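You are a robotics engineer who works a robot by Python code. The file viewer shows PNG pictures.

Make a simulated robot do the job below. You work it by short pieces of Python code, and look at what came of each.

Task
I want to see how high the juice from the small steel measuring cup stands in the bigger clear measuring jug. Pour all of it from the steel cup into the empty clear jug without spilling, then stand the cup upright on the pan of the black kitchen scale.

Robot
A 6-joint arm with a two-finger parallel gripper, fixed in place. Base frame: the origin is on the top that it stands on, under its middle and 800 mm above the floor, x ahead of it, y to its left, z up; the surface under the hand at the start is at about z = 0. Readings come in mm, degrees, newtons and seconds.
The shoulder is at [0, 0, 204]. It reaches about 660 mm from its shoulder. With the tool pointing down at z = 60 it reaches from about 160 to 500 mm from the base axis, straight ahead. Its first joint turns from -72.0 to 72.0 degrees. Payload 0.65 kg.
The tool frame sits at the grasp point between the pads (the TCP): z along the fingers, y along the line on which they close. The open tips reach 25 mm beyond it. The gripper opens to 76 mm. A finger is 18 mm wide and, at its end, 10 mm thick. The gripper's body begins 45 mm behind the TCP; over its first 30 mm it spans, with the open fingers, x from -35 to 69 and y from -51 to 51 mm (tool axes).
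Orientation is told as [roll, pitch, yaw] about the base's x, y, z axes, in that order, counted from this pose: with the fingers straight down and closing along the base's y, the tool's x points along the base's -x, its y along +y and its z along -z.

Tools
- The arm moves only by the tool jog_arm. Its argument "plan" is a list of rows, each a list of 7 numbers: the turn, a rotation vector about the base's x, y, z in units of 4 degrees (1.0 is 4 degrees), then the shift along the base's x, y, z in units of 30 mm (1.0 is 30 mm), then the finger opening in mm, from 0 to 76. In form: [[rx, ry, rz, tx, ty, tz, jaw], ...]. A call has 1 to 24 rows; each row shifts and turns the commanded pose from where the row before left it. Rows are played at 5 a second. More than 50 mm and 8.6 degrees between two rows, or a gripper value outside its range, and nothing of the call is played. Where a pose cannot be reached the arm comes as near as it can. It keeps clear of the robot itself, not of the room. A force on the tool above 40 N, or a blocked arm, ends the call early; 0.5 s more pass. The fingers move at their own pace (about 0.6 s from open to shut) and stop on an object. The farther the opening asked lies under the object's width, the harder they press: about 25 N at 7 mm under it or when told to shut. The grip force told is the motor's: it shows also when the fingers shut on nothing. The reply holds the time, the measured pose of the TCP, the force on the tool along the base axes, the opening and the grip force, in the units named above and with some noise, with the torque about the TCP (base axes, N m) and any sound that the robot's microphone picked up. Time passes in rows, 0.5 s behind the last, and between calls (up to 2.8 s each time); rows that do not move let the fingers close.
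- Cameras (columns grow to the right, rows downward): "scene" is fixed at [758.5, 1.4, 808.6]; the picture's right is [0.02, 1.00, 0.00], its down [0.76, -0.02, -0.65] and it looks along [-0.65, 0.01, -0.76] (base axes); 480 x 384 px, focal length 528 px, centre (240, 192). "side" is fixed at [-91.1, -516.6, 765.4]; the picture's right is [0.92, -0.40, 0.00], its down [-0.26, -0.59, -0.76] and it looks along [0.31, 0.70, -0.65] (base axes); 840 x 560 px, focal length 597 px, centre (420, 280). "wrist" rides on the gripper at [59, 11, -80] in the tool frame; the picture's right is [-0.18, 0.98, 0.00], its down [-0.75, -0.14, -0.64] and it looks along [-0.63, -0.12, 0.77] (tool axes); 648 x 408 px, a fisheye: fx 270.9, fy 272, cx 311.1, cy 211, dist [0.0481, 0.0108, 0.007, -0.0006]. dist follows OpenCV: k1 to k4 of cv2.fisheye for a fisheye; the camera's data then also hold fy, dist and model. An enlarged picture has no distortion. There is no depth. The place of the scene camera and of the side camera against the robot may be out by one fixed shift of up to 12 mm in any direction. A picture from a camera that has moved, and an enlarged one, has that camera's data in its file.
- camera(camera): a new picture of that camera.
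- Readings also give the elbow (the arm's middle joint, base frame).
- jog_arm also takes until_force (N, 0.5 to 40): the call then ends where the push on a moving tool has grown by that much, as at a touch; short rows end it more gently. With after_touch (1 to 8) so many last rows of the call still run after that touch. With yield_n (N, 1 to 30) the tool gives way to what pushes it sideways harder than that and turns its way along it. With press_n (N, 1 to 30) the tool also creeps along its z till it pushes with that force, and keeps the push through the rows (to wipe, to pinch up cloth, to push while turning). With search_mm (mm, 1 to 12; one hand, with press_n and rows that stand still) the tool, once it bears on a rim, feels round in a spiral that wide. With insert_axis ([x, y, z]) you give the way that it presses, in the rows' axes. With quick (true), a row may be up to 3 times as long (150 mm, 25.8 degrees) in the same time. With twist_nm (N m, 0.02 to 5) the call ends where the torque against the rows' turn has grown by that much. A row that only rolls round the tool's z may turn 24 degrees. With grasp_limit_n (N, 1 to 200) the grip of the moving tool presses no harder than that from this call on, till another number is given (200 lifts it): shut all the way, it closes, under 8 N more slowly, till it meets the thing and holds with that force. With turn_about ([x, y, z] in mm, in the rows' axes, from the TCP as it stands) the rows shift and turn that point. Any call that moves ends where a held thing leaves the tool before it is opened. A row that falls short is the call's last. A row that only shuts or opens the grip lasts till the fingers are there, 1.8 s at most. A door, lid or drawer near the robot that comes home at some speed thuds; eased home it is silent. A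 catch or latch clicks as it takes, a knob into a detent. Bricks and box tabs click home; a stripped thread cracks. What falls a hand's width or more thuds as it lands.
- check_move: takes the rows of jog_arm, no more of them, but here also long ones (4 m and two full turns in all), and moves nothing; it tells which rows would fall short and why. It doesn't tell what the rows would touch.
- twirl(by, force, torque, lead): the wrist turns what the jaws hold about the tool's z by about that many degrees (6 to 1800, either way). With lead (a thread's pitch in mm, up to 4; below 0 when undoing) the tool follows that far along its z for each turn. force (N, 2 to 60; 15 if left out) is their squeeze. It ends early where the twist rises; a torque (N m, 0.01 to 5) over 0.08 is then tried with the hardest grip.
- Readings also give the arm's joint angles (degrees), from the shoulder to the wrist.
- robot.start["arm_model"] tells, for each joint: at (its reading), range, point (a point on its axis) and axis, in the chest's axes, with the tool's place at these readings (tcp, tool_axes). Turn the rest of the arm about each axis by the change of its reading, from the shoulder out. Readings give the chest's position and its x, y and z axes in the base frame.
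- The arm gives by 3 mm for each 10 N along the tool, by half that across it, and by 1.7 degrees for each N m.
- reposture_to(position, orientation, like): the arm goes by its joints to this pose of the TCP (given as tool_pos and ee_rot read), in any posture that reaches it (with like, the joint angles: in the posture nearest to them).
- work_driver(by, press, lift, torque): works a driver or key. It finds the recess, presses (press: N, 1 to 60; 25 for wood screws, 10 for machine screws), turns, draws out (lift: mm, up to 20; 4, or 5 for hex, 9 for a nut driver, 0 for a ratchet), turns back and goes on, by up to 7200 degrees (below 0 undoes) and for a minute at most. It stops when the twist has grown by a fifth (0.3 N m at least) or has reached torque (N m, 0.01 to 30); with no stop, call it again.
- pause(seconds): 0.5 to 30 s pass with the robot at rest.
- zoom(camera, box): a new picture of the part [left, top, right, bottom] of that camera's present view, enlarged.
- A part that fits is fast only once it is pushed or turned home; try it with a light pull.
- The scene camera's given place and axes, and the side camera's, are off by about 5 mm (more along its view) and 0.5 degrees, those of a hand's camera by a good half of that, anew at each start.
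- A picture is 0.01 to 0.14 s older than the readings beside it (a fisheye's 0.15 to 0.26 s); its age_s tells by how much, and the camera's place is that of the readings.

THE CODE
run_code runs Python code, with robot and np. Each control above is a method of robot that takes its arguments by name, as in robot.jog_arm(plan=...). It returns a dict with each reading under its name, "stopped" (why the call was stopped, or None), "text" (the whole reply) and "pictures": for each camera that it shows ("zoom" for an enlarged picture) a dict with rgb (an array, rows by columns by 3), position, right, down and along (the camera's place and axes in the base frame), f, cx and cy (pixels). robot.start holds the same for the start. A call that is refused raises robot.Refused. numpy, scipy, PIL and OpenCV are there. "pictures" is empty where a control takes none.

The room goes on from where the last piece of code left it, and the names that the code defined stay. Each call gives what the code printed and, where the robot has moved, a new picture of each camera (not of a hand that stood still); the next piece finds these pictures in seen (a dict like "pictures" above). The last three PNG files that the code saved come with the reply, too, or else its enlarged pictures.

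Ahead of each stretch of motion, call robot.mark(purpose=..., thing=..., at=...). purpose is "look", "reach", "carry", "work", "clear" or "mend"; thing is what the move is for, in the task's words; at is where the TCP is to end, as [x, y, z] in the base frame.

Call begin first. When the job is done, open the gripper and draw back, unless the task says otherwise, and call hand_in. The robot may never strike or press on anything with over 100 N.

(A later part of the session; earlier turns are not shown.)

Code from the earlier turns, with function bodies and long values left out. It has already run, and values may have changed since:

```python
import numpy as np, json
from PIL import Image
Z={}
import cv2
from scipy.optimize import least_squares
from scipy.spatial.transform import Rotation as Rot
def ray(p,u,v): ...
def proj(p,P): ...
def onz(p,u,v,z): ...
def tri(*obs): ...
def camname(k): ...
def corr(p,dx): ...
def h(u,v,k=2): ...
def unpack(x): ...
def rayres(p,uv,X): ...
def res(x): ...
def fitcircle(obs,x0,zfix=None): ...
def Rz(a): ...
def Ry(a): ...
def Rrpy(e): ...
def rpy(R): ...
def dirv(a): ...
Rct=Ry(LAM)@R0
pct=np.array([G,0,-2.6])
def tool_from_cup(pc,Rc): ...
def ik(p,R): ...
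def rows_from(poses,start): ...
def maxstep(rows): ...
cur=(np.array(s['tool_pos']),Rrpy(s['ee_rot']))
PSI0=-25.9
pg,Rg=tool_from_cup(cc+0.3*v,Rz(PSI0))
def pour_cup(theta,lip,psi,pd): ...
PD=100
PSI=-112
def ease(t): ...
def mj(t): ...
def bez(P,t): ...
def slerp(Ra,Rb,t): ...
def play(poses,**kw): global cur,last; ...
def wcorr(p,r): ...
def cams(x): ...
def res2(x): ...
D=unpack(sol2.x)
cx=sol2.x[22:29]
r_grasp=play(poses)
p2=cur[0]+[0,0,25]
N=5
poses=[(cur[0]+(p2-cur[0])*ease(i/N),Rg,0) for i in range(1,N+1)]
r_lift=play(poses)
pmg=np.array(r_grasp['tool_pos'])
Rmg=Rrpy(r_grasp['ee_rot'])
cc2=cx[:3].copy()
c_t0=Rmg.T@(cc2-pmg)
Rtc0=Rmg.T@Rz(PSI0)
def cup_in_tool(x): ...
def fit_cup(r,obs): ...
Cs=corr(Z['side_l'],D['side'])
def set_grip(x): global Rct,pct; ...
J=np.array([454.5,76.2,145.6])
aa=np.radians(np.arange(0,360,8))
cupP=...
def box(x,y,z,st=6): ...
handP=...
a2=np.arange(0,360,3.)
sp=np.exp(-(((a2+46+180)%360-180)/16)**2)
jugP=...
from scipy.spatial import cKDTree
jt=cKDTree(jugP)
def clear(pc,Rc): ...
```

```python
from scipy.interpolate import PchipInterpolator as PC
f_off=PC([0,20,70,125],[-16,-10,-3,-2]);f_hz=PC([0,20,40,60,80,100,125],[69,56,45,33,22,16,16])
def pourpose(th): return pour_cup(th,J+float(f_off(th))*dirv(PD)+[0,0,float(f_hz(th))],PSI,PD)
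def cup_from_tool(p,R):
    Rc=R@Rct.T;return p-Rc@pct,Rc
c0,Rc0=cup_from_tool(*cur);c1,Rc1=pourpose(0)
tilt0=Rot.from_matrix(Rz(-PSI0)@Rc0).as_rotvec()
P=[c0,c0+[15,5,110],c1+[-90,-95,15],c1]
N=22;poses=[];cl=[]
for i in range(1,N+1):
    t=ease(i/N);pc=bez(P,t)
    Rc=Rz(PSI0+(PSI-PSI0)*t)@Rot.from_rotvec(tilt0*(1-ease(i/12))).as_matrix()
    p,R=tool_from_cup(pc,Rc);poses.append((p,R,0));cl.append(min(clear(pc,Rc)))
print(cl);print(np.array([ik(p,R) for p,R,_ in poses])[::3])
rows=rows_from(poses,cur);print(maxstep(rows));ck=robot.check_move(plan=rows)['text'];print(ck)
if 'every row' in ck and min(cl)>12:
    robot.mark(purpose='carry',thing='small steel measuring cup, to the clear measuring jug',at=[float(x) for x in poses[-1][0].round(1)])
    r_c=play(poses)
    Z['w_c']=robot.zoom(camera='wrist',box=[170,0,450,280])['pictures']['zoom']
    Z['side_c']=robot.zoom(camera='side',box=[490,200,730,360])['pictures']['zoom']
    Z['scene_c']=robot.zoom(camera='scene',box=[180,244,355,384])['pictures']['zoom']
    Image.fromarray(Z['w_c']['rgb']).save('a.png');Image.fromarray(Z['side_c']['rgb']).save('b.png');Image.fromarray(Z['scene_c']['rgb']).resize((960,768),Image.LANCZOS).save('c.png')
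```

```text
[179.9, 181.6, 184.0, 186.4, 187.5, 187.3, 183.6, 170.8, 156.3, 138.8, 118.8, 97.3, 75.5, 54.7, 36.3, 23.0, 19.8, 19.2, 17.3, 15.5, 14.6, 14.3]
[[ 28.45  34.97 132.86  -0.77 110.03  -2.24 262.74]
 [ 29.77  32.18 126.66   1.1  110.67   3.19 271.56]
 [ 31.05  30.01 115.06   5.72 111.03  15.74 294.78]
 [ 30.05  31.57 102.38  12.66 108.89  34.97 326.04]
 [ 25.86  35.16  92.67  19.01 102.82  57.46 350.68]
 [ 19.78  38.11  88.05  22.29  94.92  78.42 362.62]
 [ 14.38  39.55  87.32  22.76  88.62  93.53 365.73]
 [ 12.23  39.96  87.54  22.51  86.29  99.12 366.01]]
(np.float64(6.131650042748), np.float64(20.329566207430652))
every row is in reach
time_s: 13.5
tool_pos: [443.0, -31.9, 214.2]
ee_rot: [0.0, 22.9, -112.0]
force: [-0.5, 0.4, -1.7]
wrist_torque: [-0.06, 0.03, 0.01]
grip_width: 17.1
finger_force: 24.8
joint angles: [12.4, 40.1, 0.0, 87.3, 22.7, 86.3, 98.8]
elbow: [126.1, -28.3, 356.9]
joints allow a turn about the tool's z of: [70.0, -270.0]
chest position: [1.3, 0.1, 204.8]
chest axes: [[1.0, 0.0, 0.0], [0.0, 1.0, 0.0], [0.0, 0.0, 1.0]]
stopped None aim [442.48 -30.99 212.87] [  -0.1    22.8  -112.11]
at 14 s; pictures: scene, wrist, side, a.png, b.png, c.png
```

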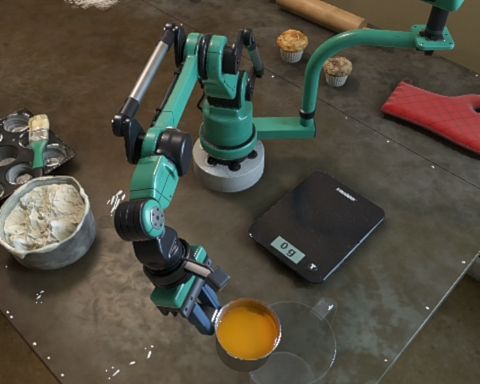

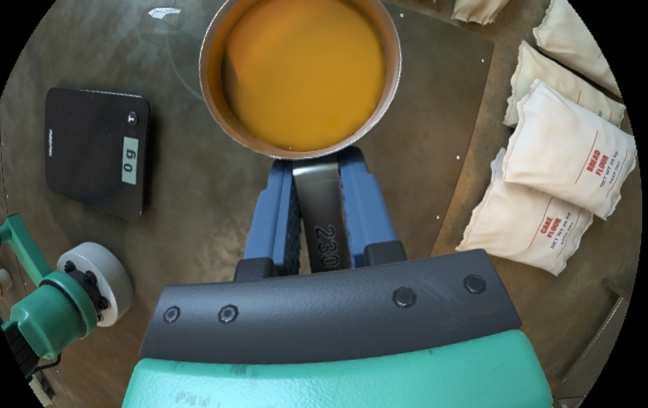

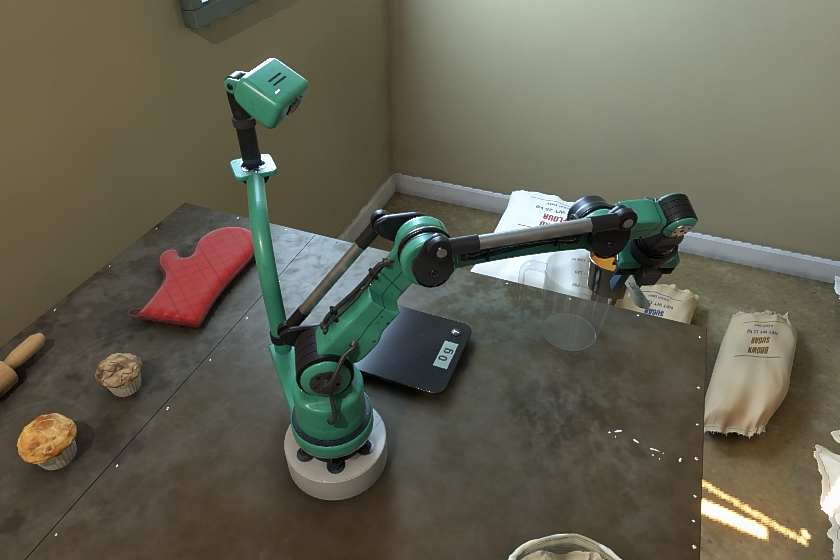

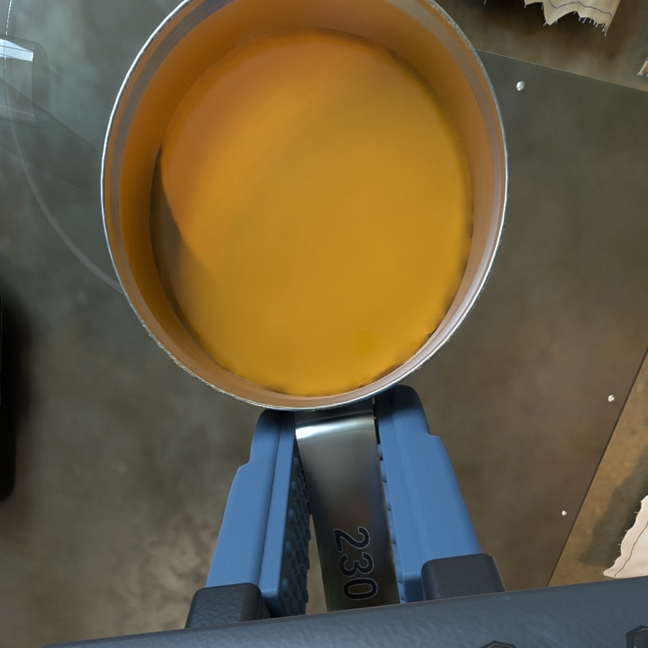

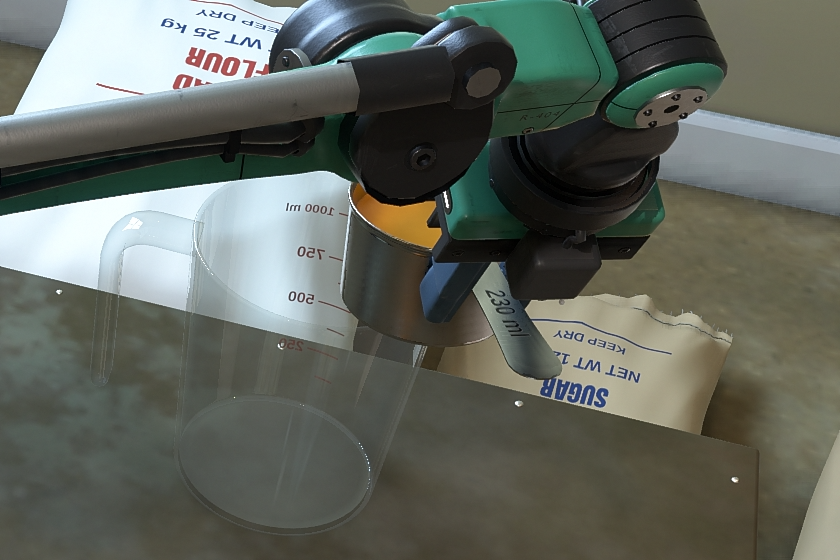

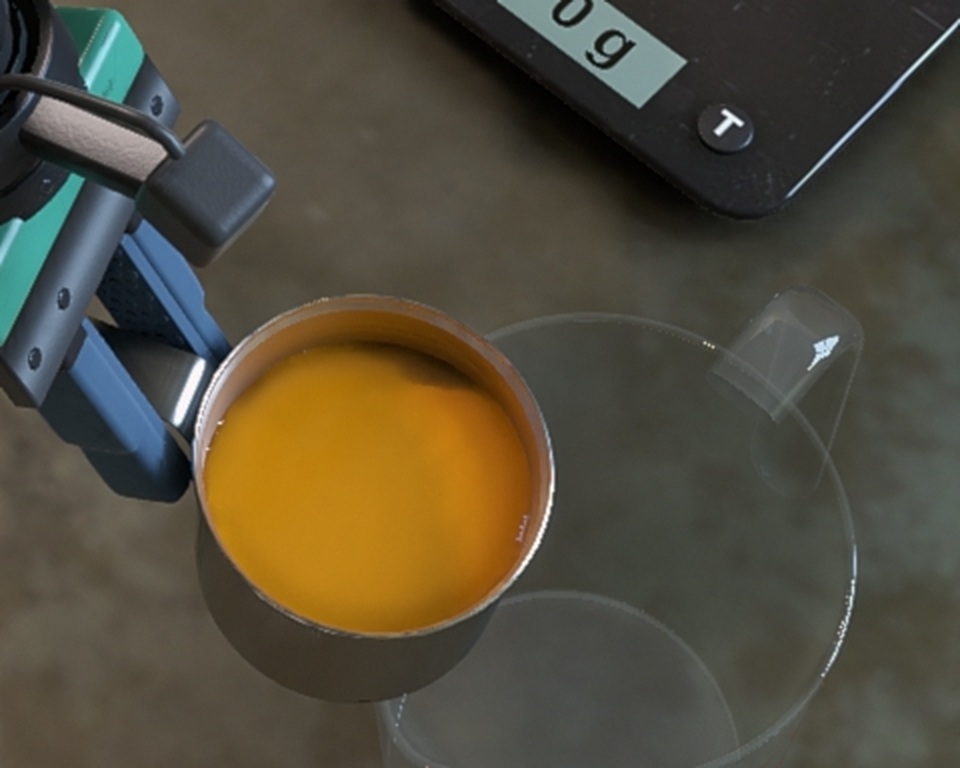

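```python
ow=[('w_c',q) for q in [(157,0),(115,92),(100,190),(121,290),(185,370),(305,410),(415,370),(482,290),(509,180),(487,68),(436,0)]]
osn=[('scene_c',h(*q)) for q in [(191,450),(355,294),(556,480),(385,637),(235,347),(487,338),(505,593),(250,588)]]
xc=fit_cup(r_c,ow);fit_cup(r_c,osn);xc=fit_cup(r_c,ow+osn)
def overlay(k,r,x,name,sc=1):
    cam=wcorr(Z[k],r) if camname(k)=='wrist' else corr(Z[k],D[camname(k)])
    im=cv2.resize(Z[k]['rgb'],None,fx=sc,fy=sc,interpolation=cv2.INTER_CUBIC).copy()
    pm_=np.array(r['tool_pos']);Rm_=Rrpy(r['ee_rot']);c,Rc=cup_in_tool(x)
    Pc=np.vstack([np.c_[39.7*np.cos(aa),39.7*np.sin(aa),0*aa],np.c_[36*np.cos(aa),36*np.sin(aa),0*aa-50],[[125.5,0,-2.2],[113,10,-2.2],[113,-10,-2.2]]])
    Pw=(Pc@Rc.T+c)@Rm_.T+pm_
    for Q,col in ((Pw,(0,255,0)),(jugP[:120:2],(255,0,0)),(np.array([[a,b,25] for a in(-9,9) for b in(-8.5,8.5,-18.5,18.5)])@Rm_.T+pm_,(0,255,255))):
        for q in proj(cam,Q): cv2.circle(im,(int(round(q[0]*sc)),int(round(q[1]*sc))),2,col,-1)
    Image.fromarray(im).save(name)
overlay('w_c',r_c,xc,'a.png');overlay('side_c',r_c,xc,'b.png');overlay('scene_c',r_c,xc,'c.png',2)
c,Rc=cup_in_tool(xc)
for y in(-8.5,8.5):
    q=Rc.T@(np.array([9,y,25])-c);print('tip in cup frame',q,np.hypot(*q[:2]))
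```

```text
droop [-7.65 -1.6  -0.04  0.05] cost 27.8 centre [463.64  19.05 210.86] axis [0.03 0.08 1.  ] tilt 4.752400914857705
droop [-9.81 -0.1   0.28  0.02] cost 1.1 centre [464.39  20.07 209.35] axis [0.04 0.11 0.99] tilt 6.905906126759856
droop [-7.83 -1.38  0.05  0.23] cost 38.5 centre [463.82  19.27 210.6 ] axis [0.03 0.08 1.  ] tilt 4.935542423243996
tip in cup frame [ 35.7   -8.71 -19.05] 36.74936444582984
tip in cup frame [ 35.72   8.29 -19.08] 36.671112957658764
at 14 s; pictures: a.png, b.png, c.png
```

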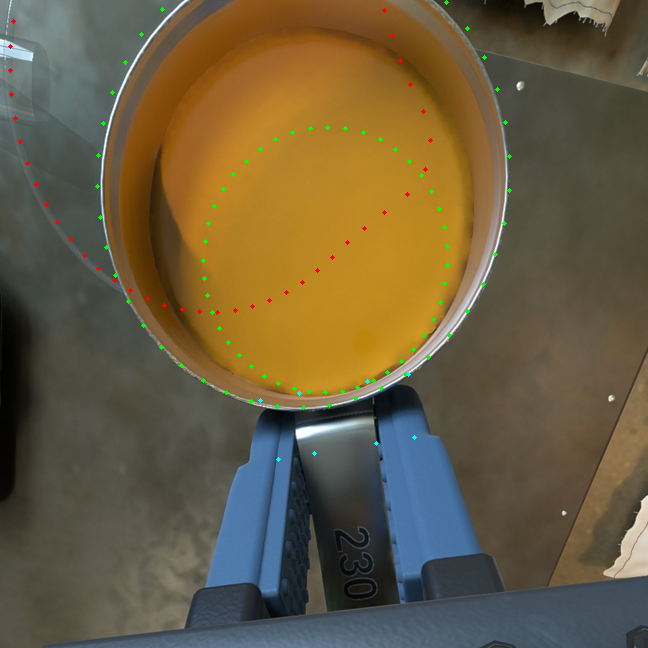

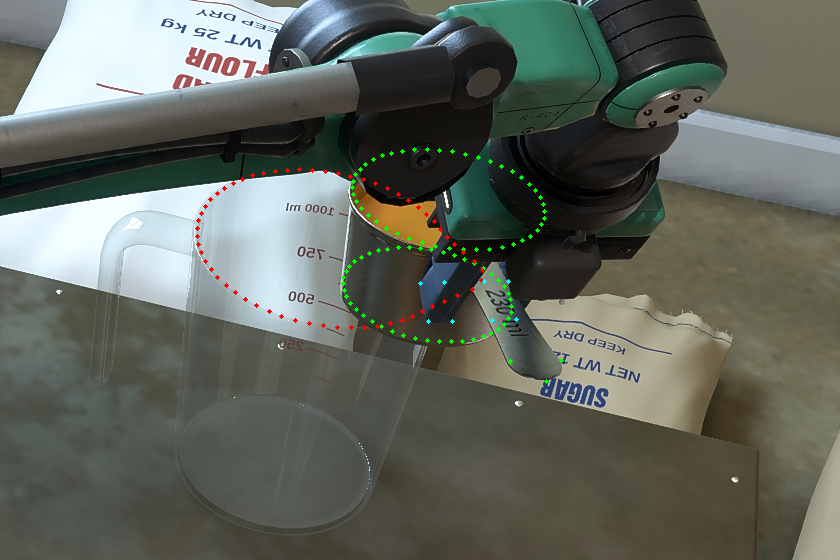

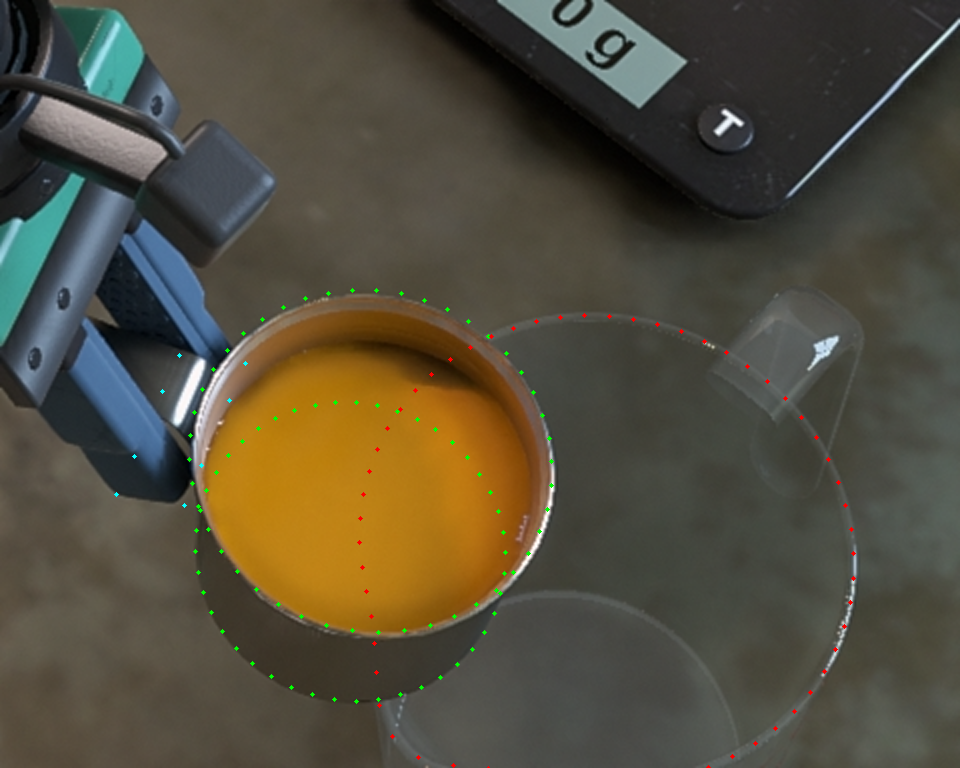

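```python
xg=np.array([-9.5,-0.3,0.2,0.1]);set_grip(xg)
f_off=PC([0,20,60,125],[-16,-8,-2,0]);f_hz=PC([0,20,40,60,80,100,125],[68,56,45,33,22,17,17])
c0,Rc0=cup_from_tool(*cur);th0=5.7
cA,RA=pourpose(th0);dc=c0-cA;dR=Rot.from_matrix(Rc0@RA.T).as_rotvec();print(dc,np.degrees(dR))
steps=np.array([1,2,2.8,3,3,2.6,2.2,2,2,2,2,2,2,2,2,1.7]);ths=th0+np.cumsum(steps)
poses=[];cl=[]
for th in ths:
    w=1-ease((th-th0)/14);pc,Rc=pourpose(th);pc=pc+w*dc;Rc=Rot.from_rotvec(w*dR).as_matrix()@Rc
    p,R=tool_from_cup(pc,Rc);poses.append((p,R,0));cl.append(min(clear(pc,Rc)))
rest=[(*tool_from_cup(*pourpose(t)),0) for t in (55,70,85,100,110,118)]
print(ths,cl,[clear(*pourpose(t)) for t in (55,70,85,100,110,118)]);print(np.array([ik(p,R) for p,R,_ in poses[::3]+rest]))
ck=robot.check_move(plan=rows_from(poses+rest,cur))['text'];print(ck)
def shots(tag,r,sb=[490,190,730,350],cb=[205,244,380,384]):
    Z['w_'+tag]=robot.zoom(camera='wrist',box=[170,0,450,280])['pictures']['zoom']
    Z['side_'+tag]=robot.zoom(camera='side',box=sb)['pictures']['zoom']
    Z['scene_'+tag]=robot.zoom(camera='scene',box=cb)['pictures']['zoom']
    Image.fromarray(Z['w_'+tag]['rgb']).save('a.png');Image.fromarray(Z['side_'+tag]['rgb']).save('b.png');Image.fromarray(Z['scene_'+tag]['rgb']).resize((960,768),Image.LANCZOS).save('c.png')
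if 'every row' in ck and min(cl)>9:
    robot.mark(purpose='work',thing='pour the juice from the steel cup into the clear jug',at=[float(x) for x in rest[-1][0].round(1)])
    r_p1=play(poses);shots('p1',r_p1,sb=[470,200,710,360])
```

```text
[ 0.12 -3.26 -5.96] [-0.6   3.5  -0.17]
[ 6.7  8.7 11.5 14.5 17.5 20.1 22.3 24.3 26.3 28.3 30.3 32.3 34.3 36.3
 38.3 40. ] [6.6, 7.5, 9.8, 12.8, 14.5, 14.8, 14.7, 14.5, 14.5, 14.5, 14.6, 14.5, 14.4, 14.3, 14.4, 14.4] [(13.9, 72.6), (14.2, 74.8), (19.9, 77.2), (30.3, 62.5), (38.9, 49.9), (40.1, 41.9)]
[[ 11.82  39.52  87.29  21.59  85.78  99.28 365.75]
 [  8.47  34.07  86.54  14.93  80.16 100.51 358.79]
 [  4.77  30.45  85.59   7.16  76.28 103.45 354.58]
 [  1.72  28.87  84.89   0.55  74.7  106.49 353.15]
 [ -1.49  27.62  84.62  -6.28  73.81 109.87 351.53]
 [ -4.65  26.76  84.82 -12.88  73.66 113.23 349.74]
 [-13.07  26.18  87.62 -30.03  76.44 121.39 343.87]
 [-20.97  28.38  93.26 -45.88  82.7  126.53 337.58]
 [-27.72  33.43 100.52 -60.51  90.28 127.56 333.37]
 [-32.88  40.86 108.4  -74.78  96.99 124.7  332.51]
 [-35.36  46.71 113.6  -84.45 100.16 121.1  333.76]
 [-36.79  51.87 117.88 -92.31 101.69 117.56 335.46]]
every row is in reach
at 14 s; pictures: scene, wrist, side
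```

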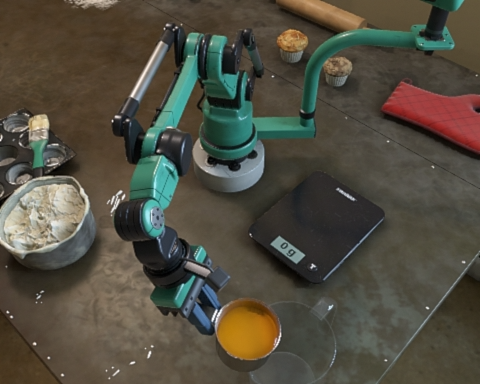

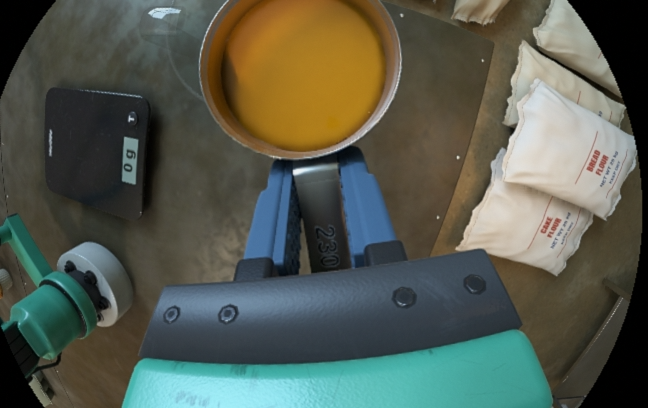

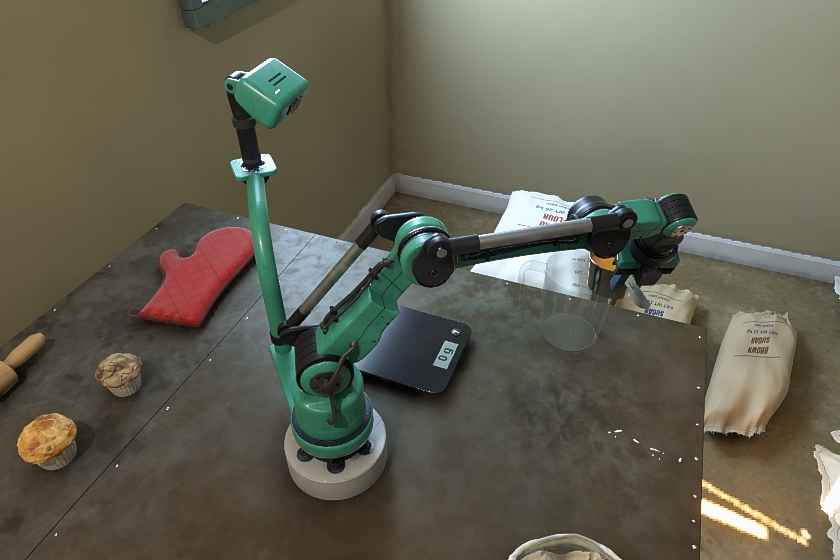

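```python
robot.mark(purpose='work',thing='pour the juice from the steel cup into the clear jug',at=[float(x) for x in rest[-1][0].round(1)])
r_p1=play(poses);shots('p1',r_p1,sb=[470,200,710,360])
```

```text
time_s: 17.9
tool_pos: [436.0, -0.9, 247.8]
ee_rot: [19.9, -5.4, -107.9]
force: [0.4, -0.2, -1.2]
wrist_torque: [-0.03, 0.06, 0.01]
grip_width: 17.1
finger_force: 24.9
joint angles: [-4.5, 26.5, 0.0, 84.5, -12.8, 73.7, 113.3]
elbow: [91.4, 10.2, 380.6]
joints allow a turn about the tool's z of: [50.0, -280.0]
chest position: [1.3, 0.1, 204.8]
chest axes: [[1.0, 0.0, 0.0], [0.0, 1.0, 0.0], [0.0, 0.0, 1.0]]
stopped None aim [437.38  -0.07 245.36] [  19.97   -5.54 -107.71]
at 19 s; pictures: scene, wrist, side, a.png, b.png, c.png
```

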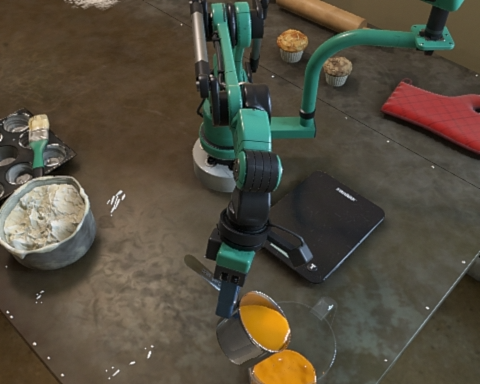

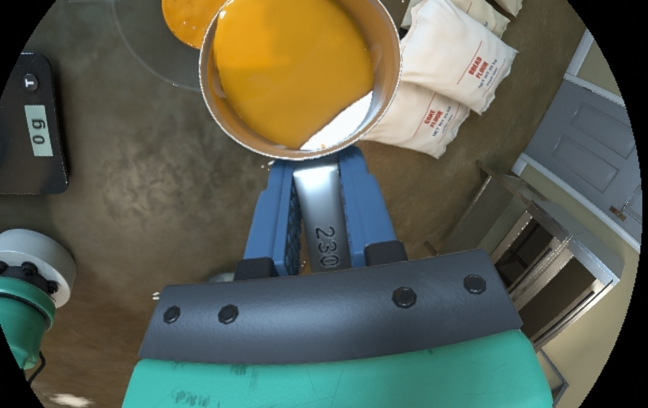

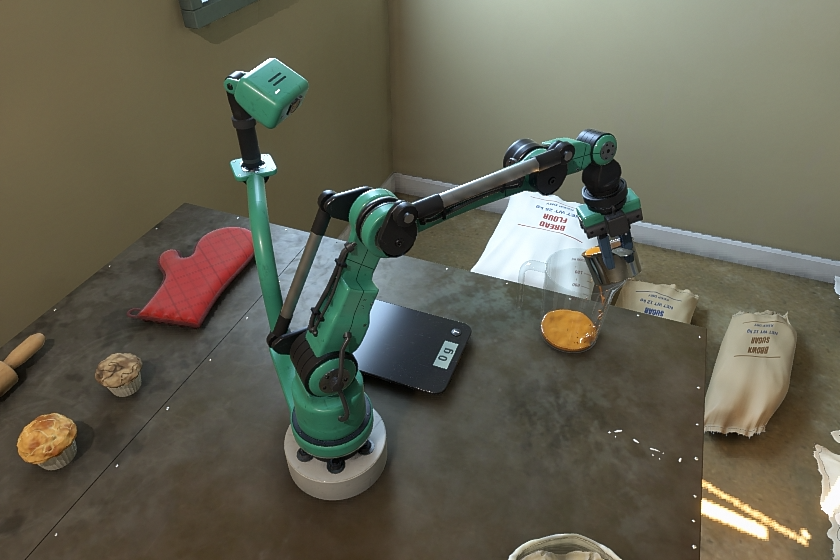

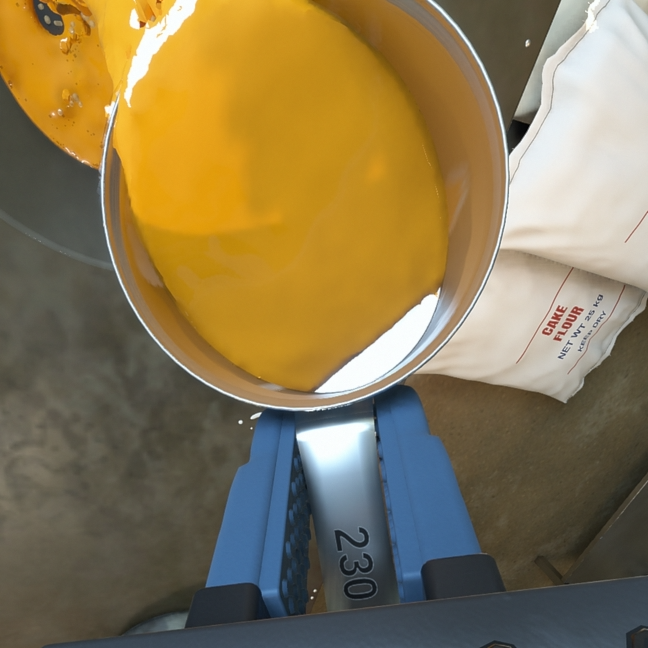

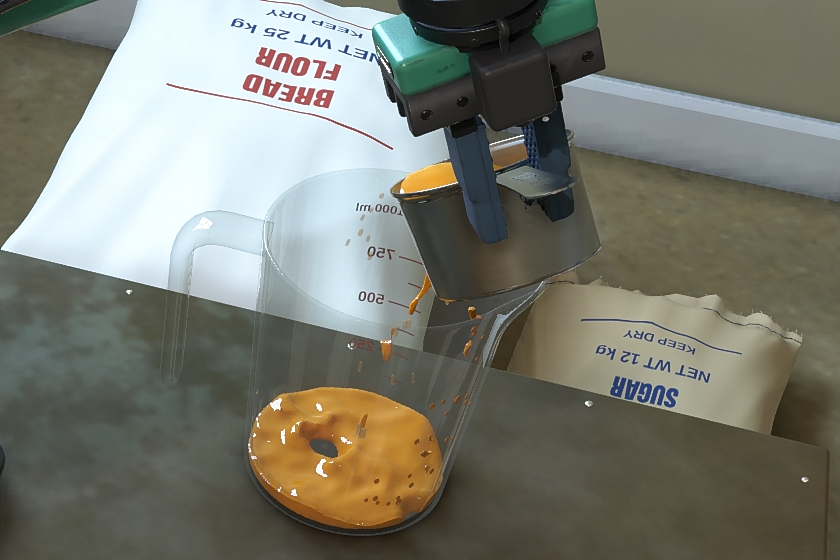

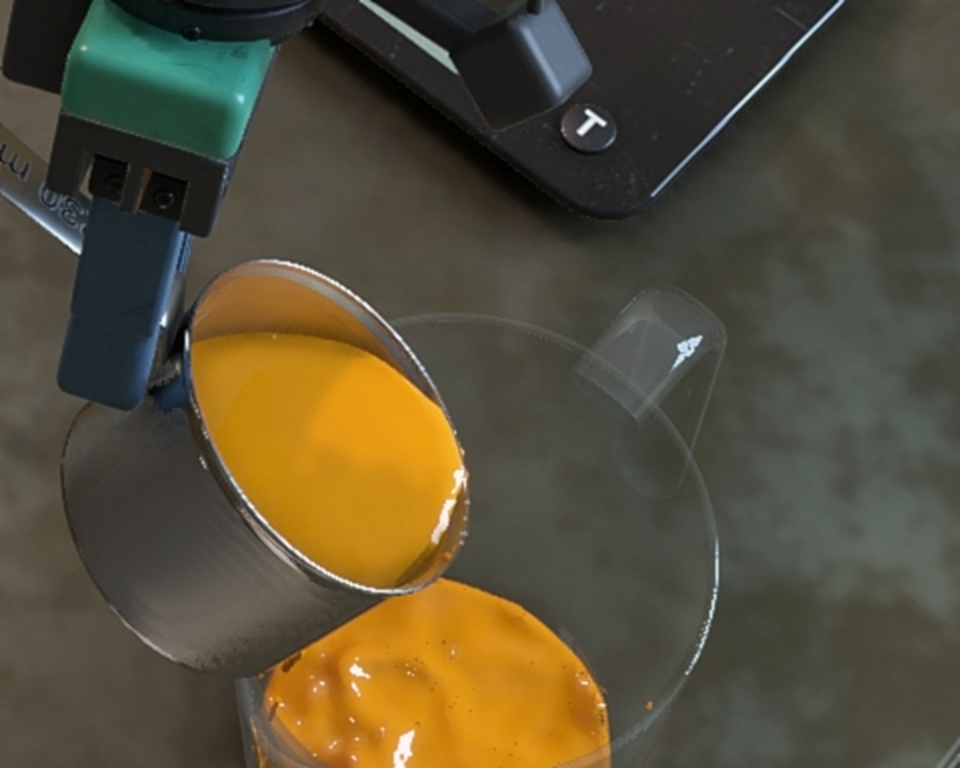

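```python
o40=float(f_off(40))
f_off=PC([0,20,40,46,55,70,90,125],[-16,-8,o40,4,12,19,21,19]);f_hz=PC([0,20,40,60,80,100,125],[68,56,45,31,19,14,14])
steps=np.array([1.3,2.2,2.6,2.8,3,3,3.2,3.4,3.6,3.8,4,4.2,4.5,4.8,5,5.2,5.2,5,4.4,3.5,2.3,1]);ths=40+np.cumsum(steps)
poses=[(*tool_from_cup(*pourpose(t)),0) for t in ths];poses+=poses[-1:]*2
cl=[min(clear(*pourpose(t))) for t in ths];print(ths,cl)
ck=robot.check_move(plan=rows_from(poses,cur))['text'];print(ck)
if 'every row' in ck and min(cl)>9:
    robot.mark(purpose='work',thing='pour the juice from the steel cup into the clear jug',at=[float(x) for x in poses[-1][0].round(1)])
    r_p2=play(poses);r_p2=robot.pause(seconds=1.5);print(r_p2['text']);shots('p2',r_p2,sb=[470,200,710,360])
```

```text
[ 41.3  43.5  46.1  48.9  51.9  54.9  58.1  61.5  65.1  68.9  72.9  77.1
  81.6  86.4  91.4  96.6 101.8 106.8 111.2 114.7 117.  118. ] [14.7, 15.8, 17.1, 18.1, 19.2, 20.1, 21.0, 22.3, 23.4, 24.5, 25.5, 26.8, 28.8, 30.9, 33.5, 34.0, 33.4, 32.9, 32.4, 32.1, 31.8, 31.7]
every row is in reach
time_s: 27.0
tool_pos: [415.8, 130.0, 237.8]
ee_rot: [95.3, -61.9, -159.5]
force: [0.9, 1.2, -0.8]
mean force: [0.06, 0.07, -0.46]
wrist_torque: [-0.01, 0.05, -0.02]
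grip_width: 16.8
finger_force: 25.1
joint angles: [-39.1, 55.2, 0.0, 116.0, -92.5, 104.0, 117.5]
elbow: [126.7, 105.8, 320.6]
joints allow a turn about the tool's z of: [50.0, -290.0]
chest position: [1.3, 0.1, 204.8]
chest axes: [[1.0, 0.0, 0.0], [0.0, 1.0, 0.0], [0.0, 0.0, 1.0]]
stopped None aim [414.54 129.4  237.52] [  94.81  -61.89 -159.15]
time_s: 28.7
tool_pos: [415.9, 130.0, 237.9]
ee_rot: [95.3, -61.9, -159.5]
force: [0.2, 0.0, -0.5]
mean force: [0.1, -0.23, -0.69]
wrist_torque: [0.03, 0.0, -0.01]
grip_width: 16.8
finger_force: 25.4
joint angles: [-39.1, 55.2, 0.0, 116.0, -92.5, 104.0, 117.5]
elbow: [126.7, 105.8, 320.6]
chest position: [1.3, 0.1, 204.8]
chest axes: [[1.0, 0.0, 0.0], [0.0, 1.0, 0.0], [0.0, 0.0, 1.0]]
at 29 s; pictures: scene, wrist, side, a.png, b.png, c.png
```

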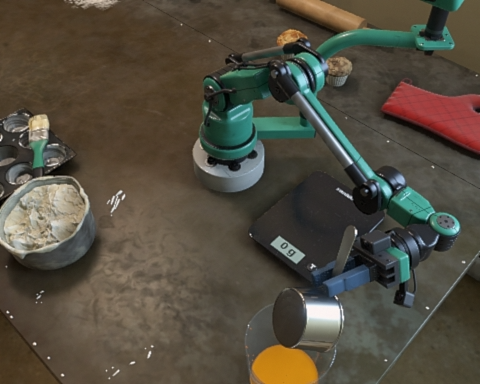

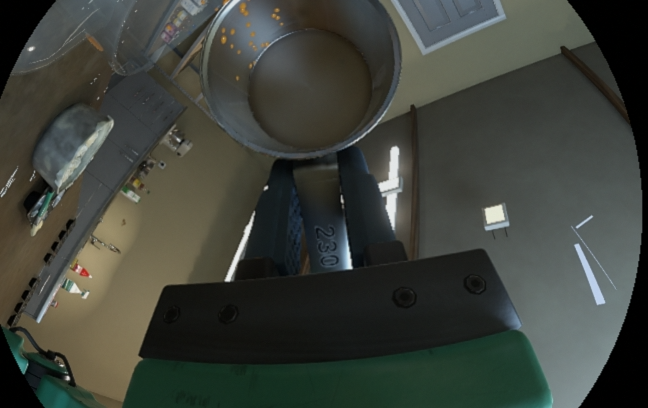

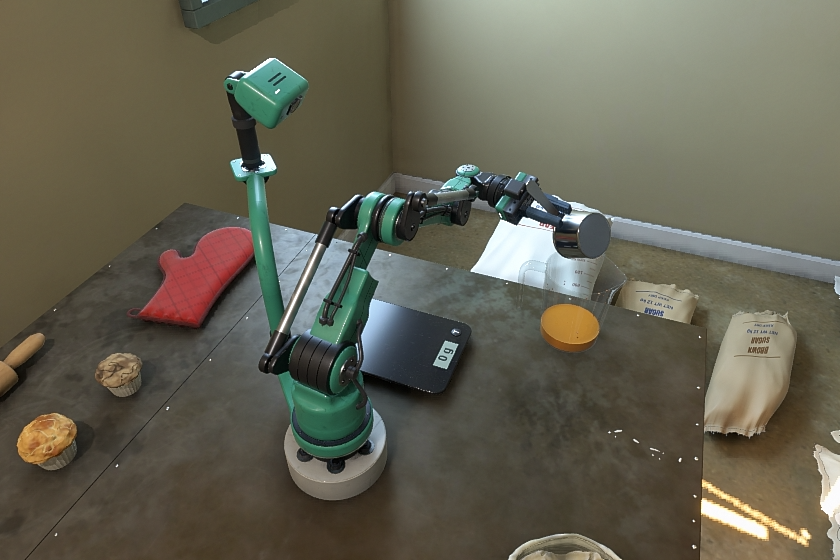

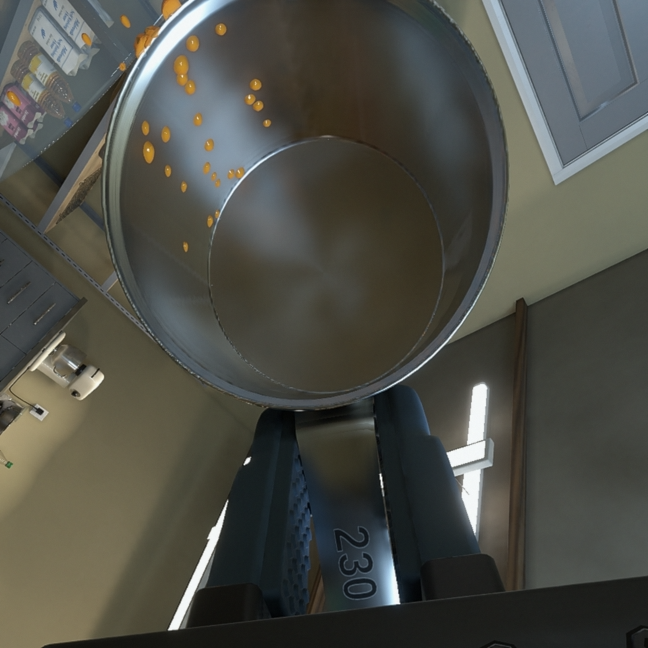

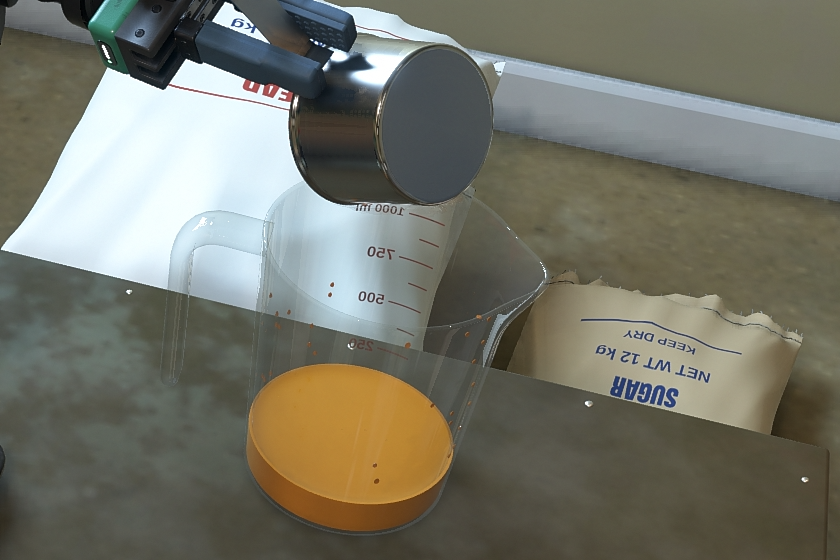

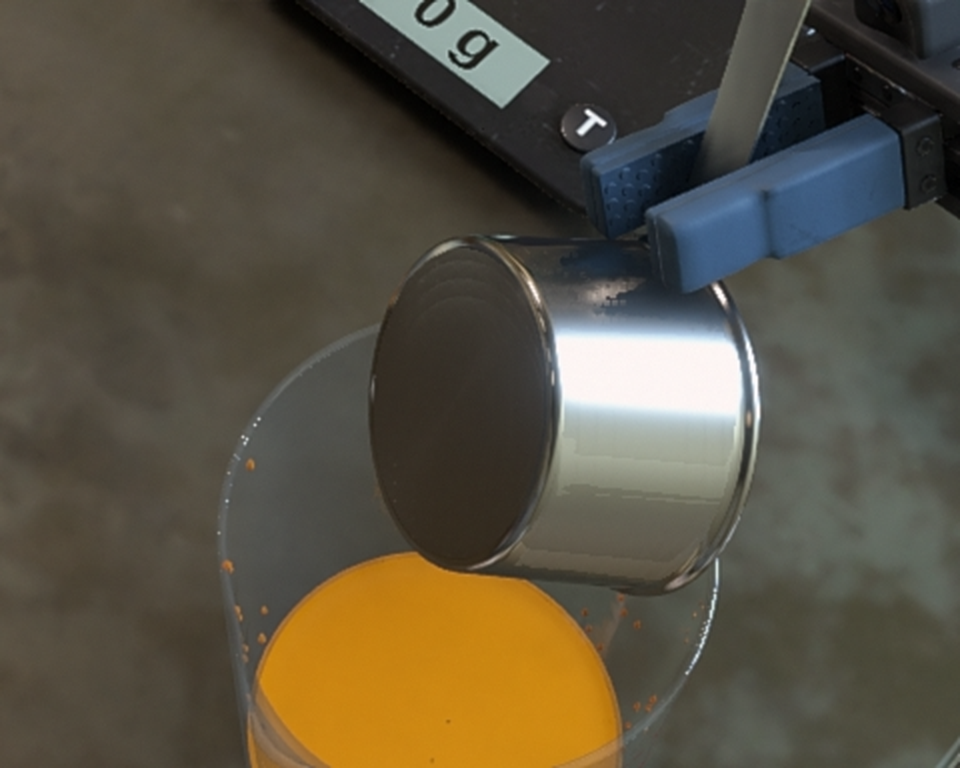

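```python
Z['side_t']=robot.zoom(camera='side',box=[520,280,700,400])['pictures']['zoom'];Image.fromarray(Z['side_t']['rgb']).save('a.png')
Z['w_t']=robot.zoom(camera='wrist',box=[50,0,230,120])['pictures']['zoom'];Image.fromarray(Z['w_t']['rgb']).save('b.png')
Image.fromarray(seen['wrist']['rgb'][0:130,0:240]).resize((1200,650),Image.LANCZOS).save('c.png')
ow=[('w_p2',q) for q in [(186,0),(118,100),(102,190),(121,285),(185,368),(305,410),(415,370),(482,290),(510,180),(487,68),(436,0)]]
fit_cup(r_p2,ow)
print(onz(wcorr(seen['wrist'],r_p2),92,42,0),onz(wcorr(seen['wrist'],r_p2),92,42,120))
```

```text
droop [-9.31 -2.56  0.09 -1.59] cost 20.8 centre [447.39 115.97 197.01] axis [-0.16  0.87 -0.47] tilt 118.06948596694944
[ 357.07 -210.5     0.  ] [393.68  67.16 120.  ]
at 29 s; pictures: a.png, b.png, c.png
```

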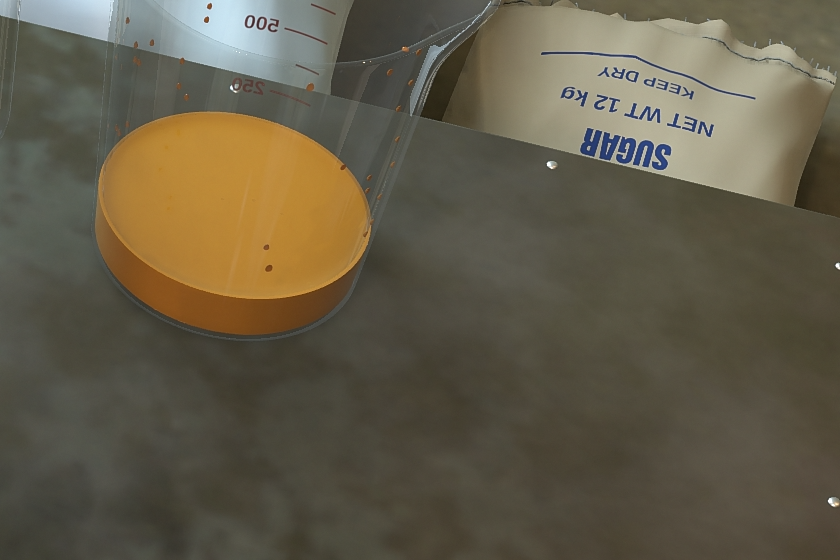

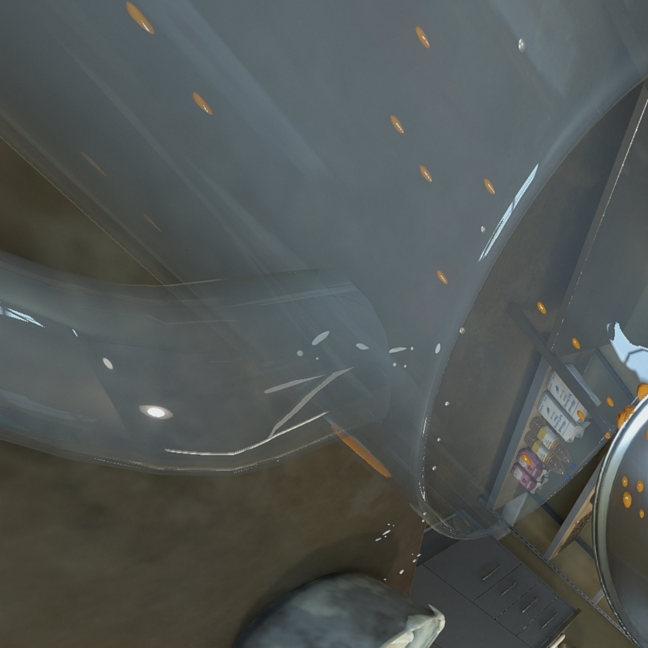

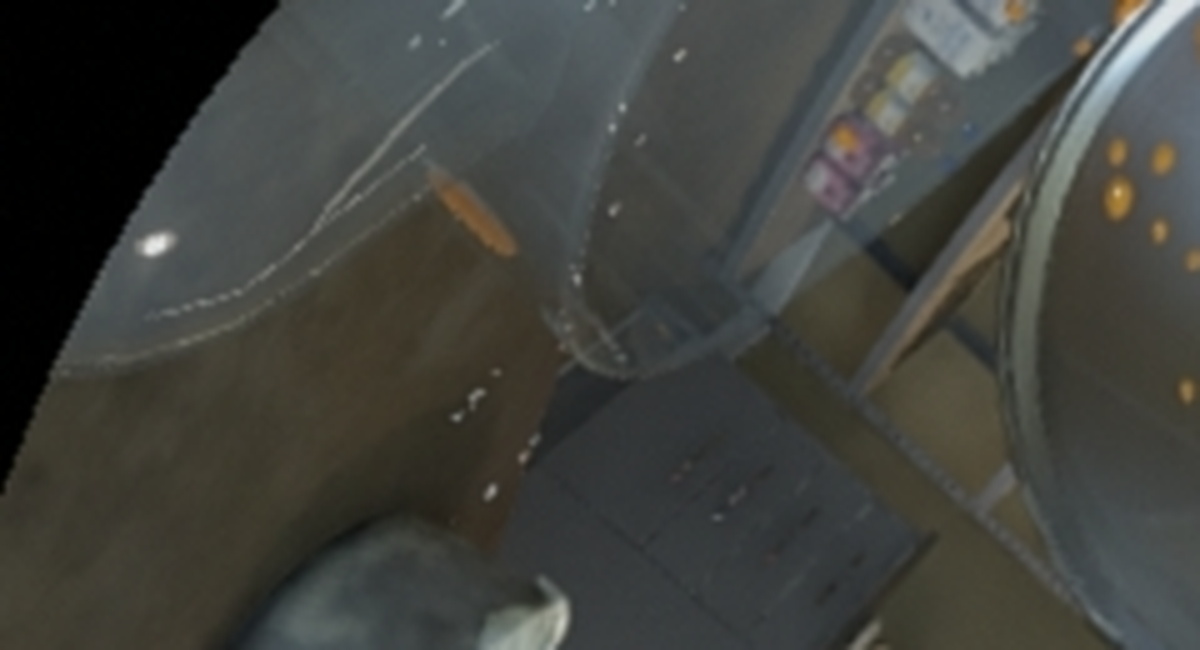

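```python
xg=np.array([-10,-0.5,0.2,-0.3]);set_grip(xg)
ZS=18.3;S=np.array([156,170,ZS+51.6]);PSI2=-35
c0,Rc0=cup_from_tool(*cur);c1=S+[0,0,22];Rc1=Rz(PSI2)
def trap(t,a=.25):
    t=np.clip(t,0,1);vm=1/(1-a)
    return vm*t*t/(2*a) if t<a else (1-vm*(1-t)**2/(2*a) if t>1-a else vm*(t-a/2))
P=[c0,c0+[-20,-25,50],c1+[30,-10,130],c1]
N=24;poses=[];cl=[]
for i in range(1,N+1):
    pc=bez(P,ease(i/N));Rc=slerp(Rc0,Rc1,trap(i/21,.2))
    p,R=tool_from_cup(pc,Rc);poses.append((p,R,0));cl.append(min(clear(pc,Rc)))
    print(i,pc,round(np.degrees(np.arccos(min(1,Rc[2,2])))),cl[-1],ik(p,R))
rows=rows_from(poses,cur);print(maxstep(rows));print(robot.check_move(plan=rows)['text'])
```

```text
1 [447.36 113.79 195.76] 118 32.4 [-39.02  54.05 115.76 -91.49 103.58 117.33 343.39]
2 [446.41 112.91 197.61] 116 33.5 [-38.8   51.36 114.81 -88.98 102.38 116.89 340.23]
3 [444.4  111.66 200.51] 112 34.4 [-38.36  47.11 112.97 -84.81 100.33 116.   335.73]
4 [440.75 110.33 204.17] 107 34.6 [-37.54  41.66 109.95 -78.97  97.4  114.43 331.04]
5 [434.8  109.25 208.24] 100 33.3 [-36.31  35.84 105.88 -71.98  93.92 112.   327.59]
6 [425.94 108.8  212.27] 94 31.1 [-34.88  30.5  101.57 -64.86  90.63 108.93 325.5 ]
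7 [413.69 109.27 215.81] 87 30.6 [-33.37  25.62  97.41 -57.62  87.76 105.27 324.04]
8 [397.84 110.89 218.37] 80 31.6 [-31.85  21.1   93.72 -50.24  85.49 101.11 322.34]
9 [378.5  113.75 219.51] 73 23.6 [-30.38  16.82  90.79 -42.74  83.94  96.58 319.53]
10 [356.13 117.84 218.83] 65 24.7 [-28.98  12.71  88.86 -35.18  83.18  91.83 314.87]
11 [331.48 122.99 216.06] 58 30.9 [-27.66   8.75  88.11 -27.64  83.23  86.98 307.85]
12 [305.56 128.93 211.01] 51 35.5 [-26.38   5.05  88.65 -20.2   84.06  82.16 298.21]
13 [279.52 135.31 203.66] 44 49.2 [-25.09   1.82  90.54 -12.93  85.65  77.45 286.  ]
14 [254.49 141.77 194.14] 36 68.5 [-23.75  -0.61  93.85  -5.9   87.95  72.91 271.61]
15 [231.52 147.95 182.75] 29 90.9 [-22.32  -1.85  98.62   0.85  90.94  68.58 255.86]
16 [211.41 153.53 169.9 ] 21 106.4 [-20.81  -1.4  104.87   7.27  94.59  64.56 239.98]
17 [194.66 158.31 156.18] 14 103.6 [-19.28   1.17 112.49  13.35  98.8   60.95 225.63]
18 [181.44 162.18 142.25] 8 100.4 [-18.25   5.09 120.49  18.27 102.65  58.54 213.76]
19 [171.6  165.12 128.81] 4 93.6 [-17.78   9.36 127.79  21.77 105.47  57.28 204.74]
20 [164.75 167.22 116.6 ] 1 87.0 [-17.7   13.16 133.75  23.92 107.13  56.81 198.22]
21 [160.32 168.6  106.28] 0 80.2 [-17.95  15.68 137.96  24.71 107.57  56.92 193.06]
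22 [157.72 169.44  98.45] 0 77.4 [-18.27  17.21 140.74  24.8  107.44  57.23 189.25]
23 [156.4  169.87  93.56] 0 75.8 [-18.44  18.29 142.46  24.85 107.37  57.39 187.28]
24 [156.  170.   91.9] 0 75.3 [-18.49  18.68 143.04  24.87 107.35  57.43 186.68]
(np.float64(7.912159712451111), np.float64(26.075526143418827))
every row is in reach
at 29 s; pictures: scene, wrist, side
```

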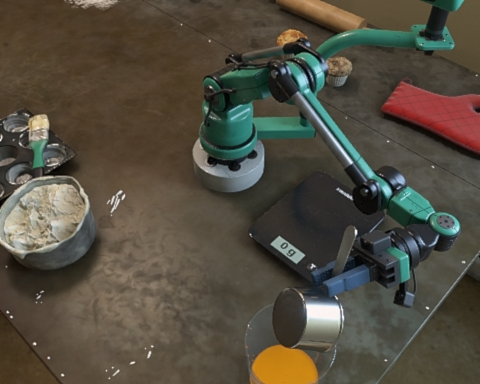

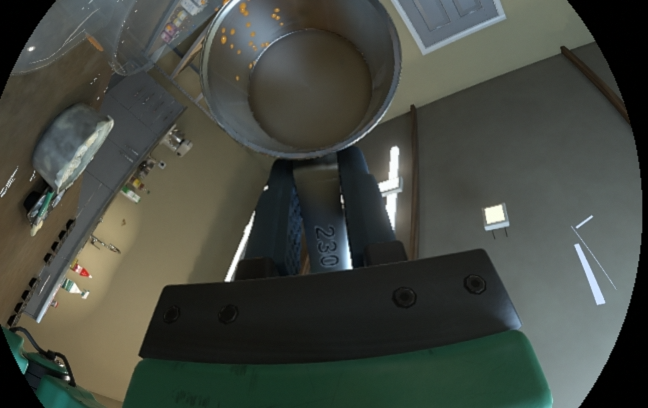

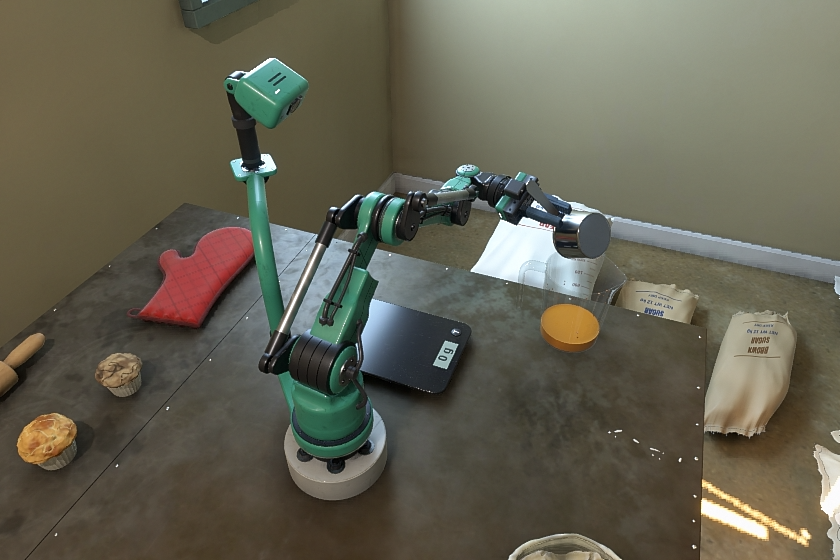

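```python
pfin=tool_from_cup(S,Rc1)[0]
robot.mark(purpose='carry',thing='small steel measuring cup, to the pan of the black kitchen scale',at=[float(x) for x in pfin.round(1)])
r_s=play(poses);shots('s',r_s,sb=[330,250,510,370],cb=[255,150,405,270])
```

```text
time_s: 33.6
tool_pos: [201.8, 137.5, 90.3]
ee_rot: [0.0, 29.7, -35.3]
force: [0.6, -0.8, 0.2]
wrist_torque: [-0.02, 0.0, 0.06]
grip_width: 16.8
finger_force: 24.6
joint angles: [-18.5, 18.2, 0.0, 142.7, 24.9, 107.1, 57.7]
elbow: [58.3, 21.0, 393.6]
joints allow a turn about the tool's z of: [110.0, -230.0]
chest position: [1.3, 0.1, 204.8]
chest axes: [[1.0, 0.0, 0.0], [0.0, 1.0, 0.0], [0.0, 0.0, 1.0]]
stopped None aim [201.56 137.66  89.88] [ -0.11  30.   -35.12]
at 34 s; pictures: scene, wrist, side, a.png, b.png, c.png
```

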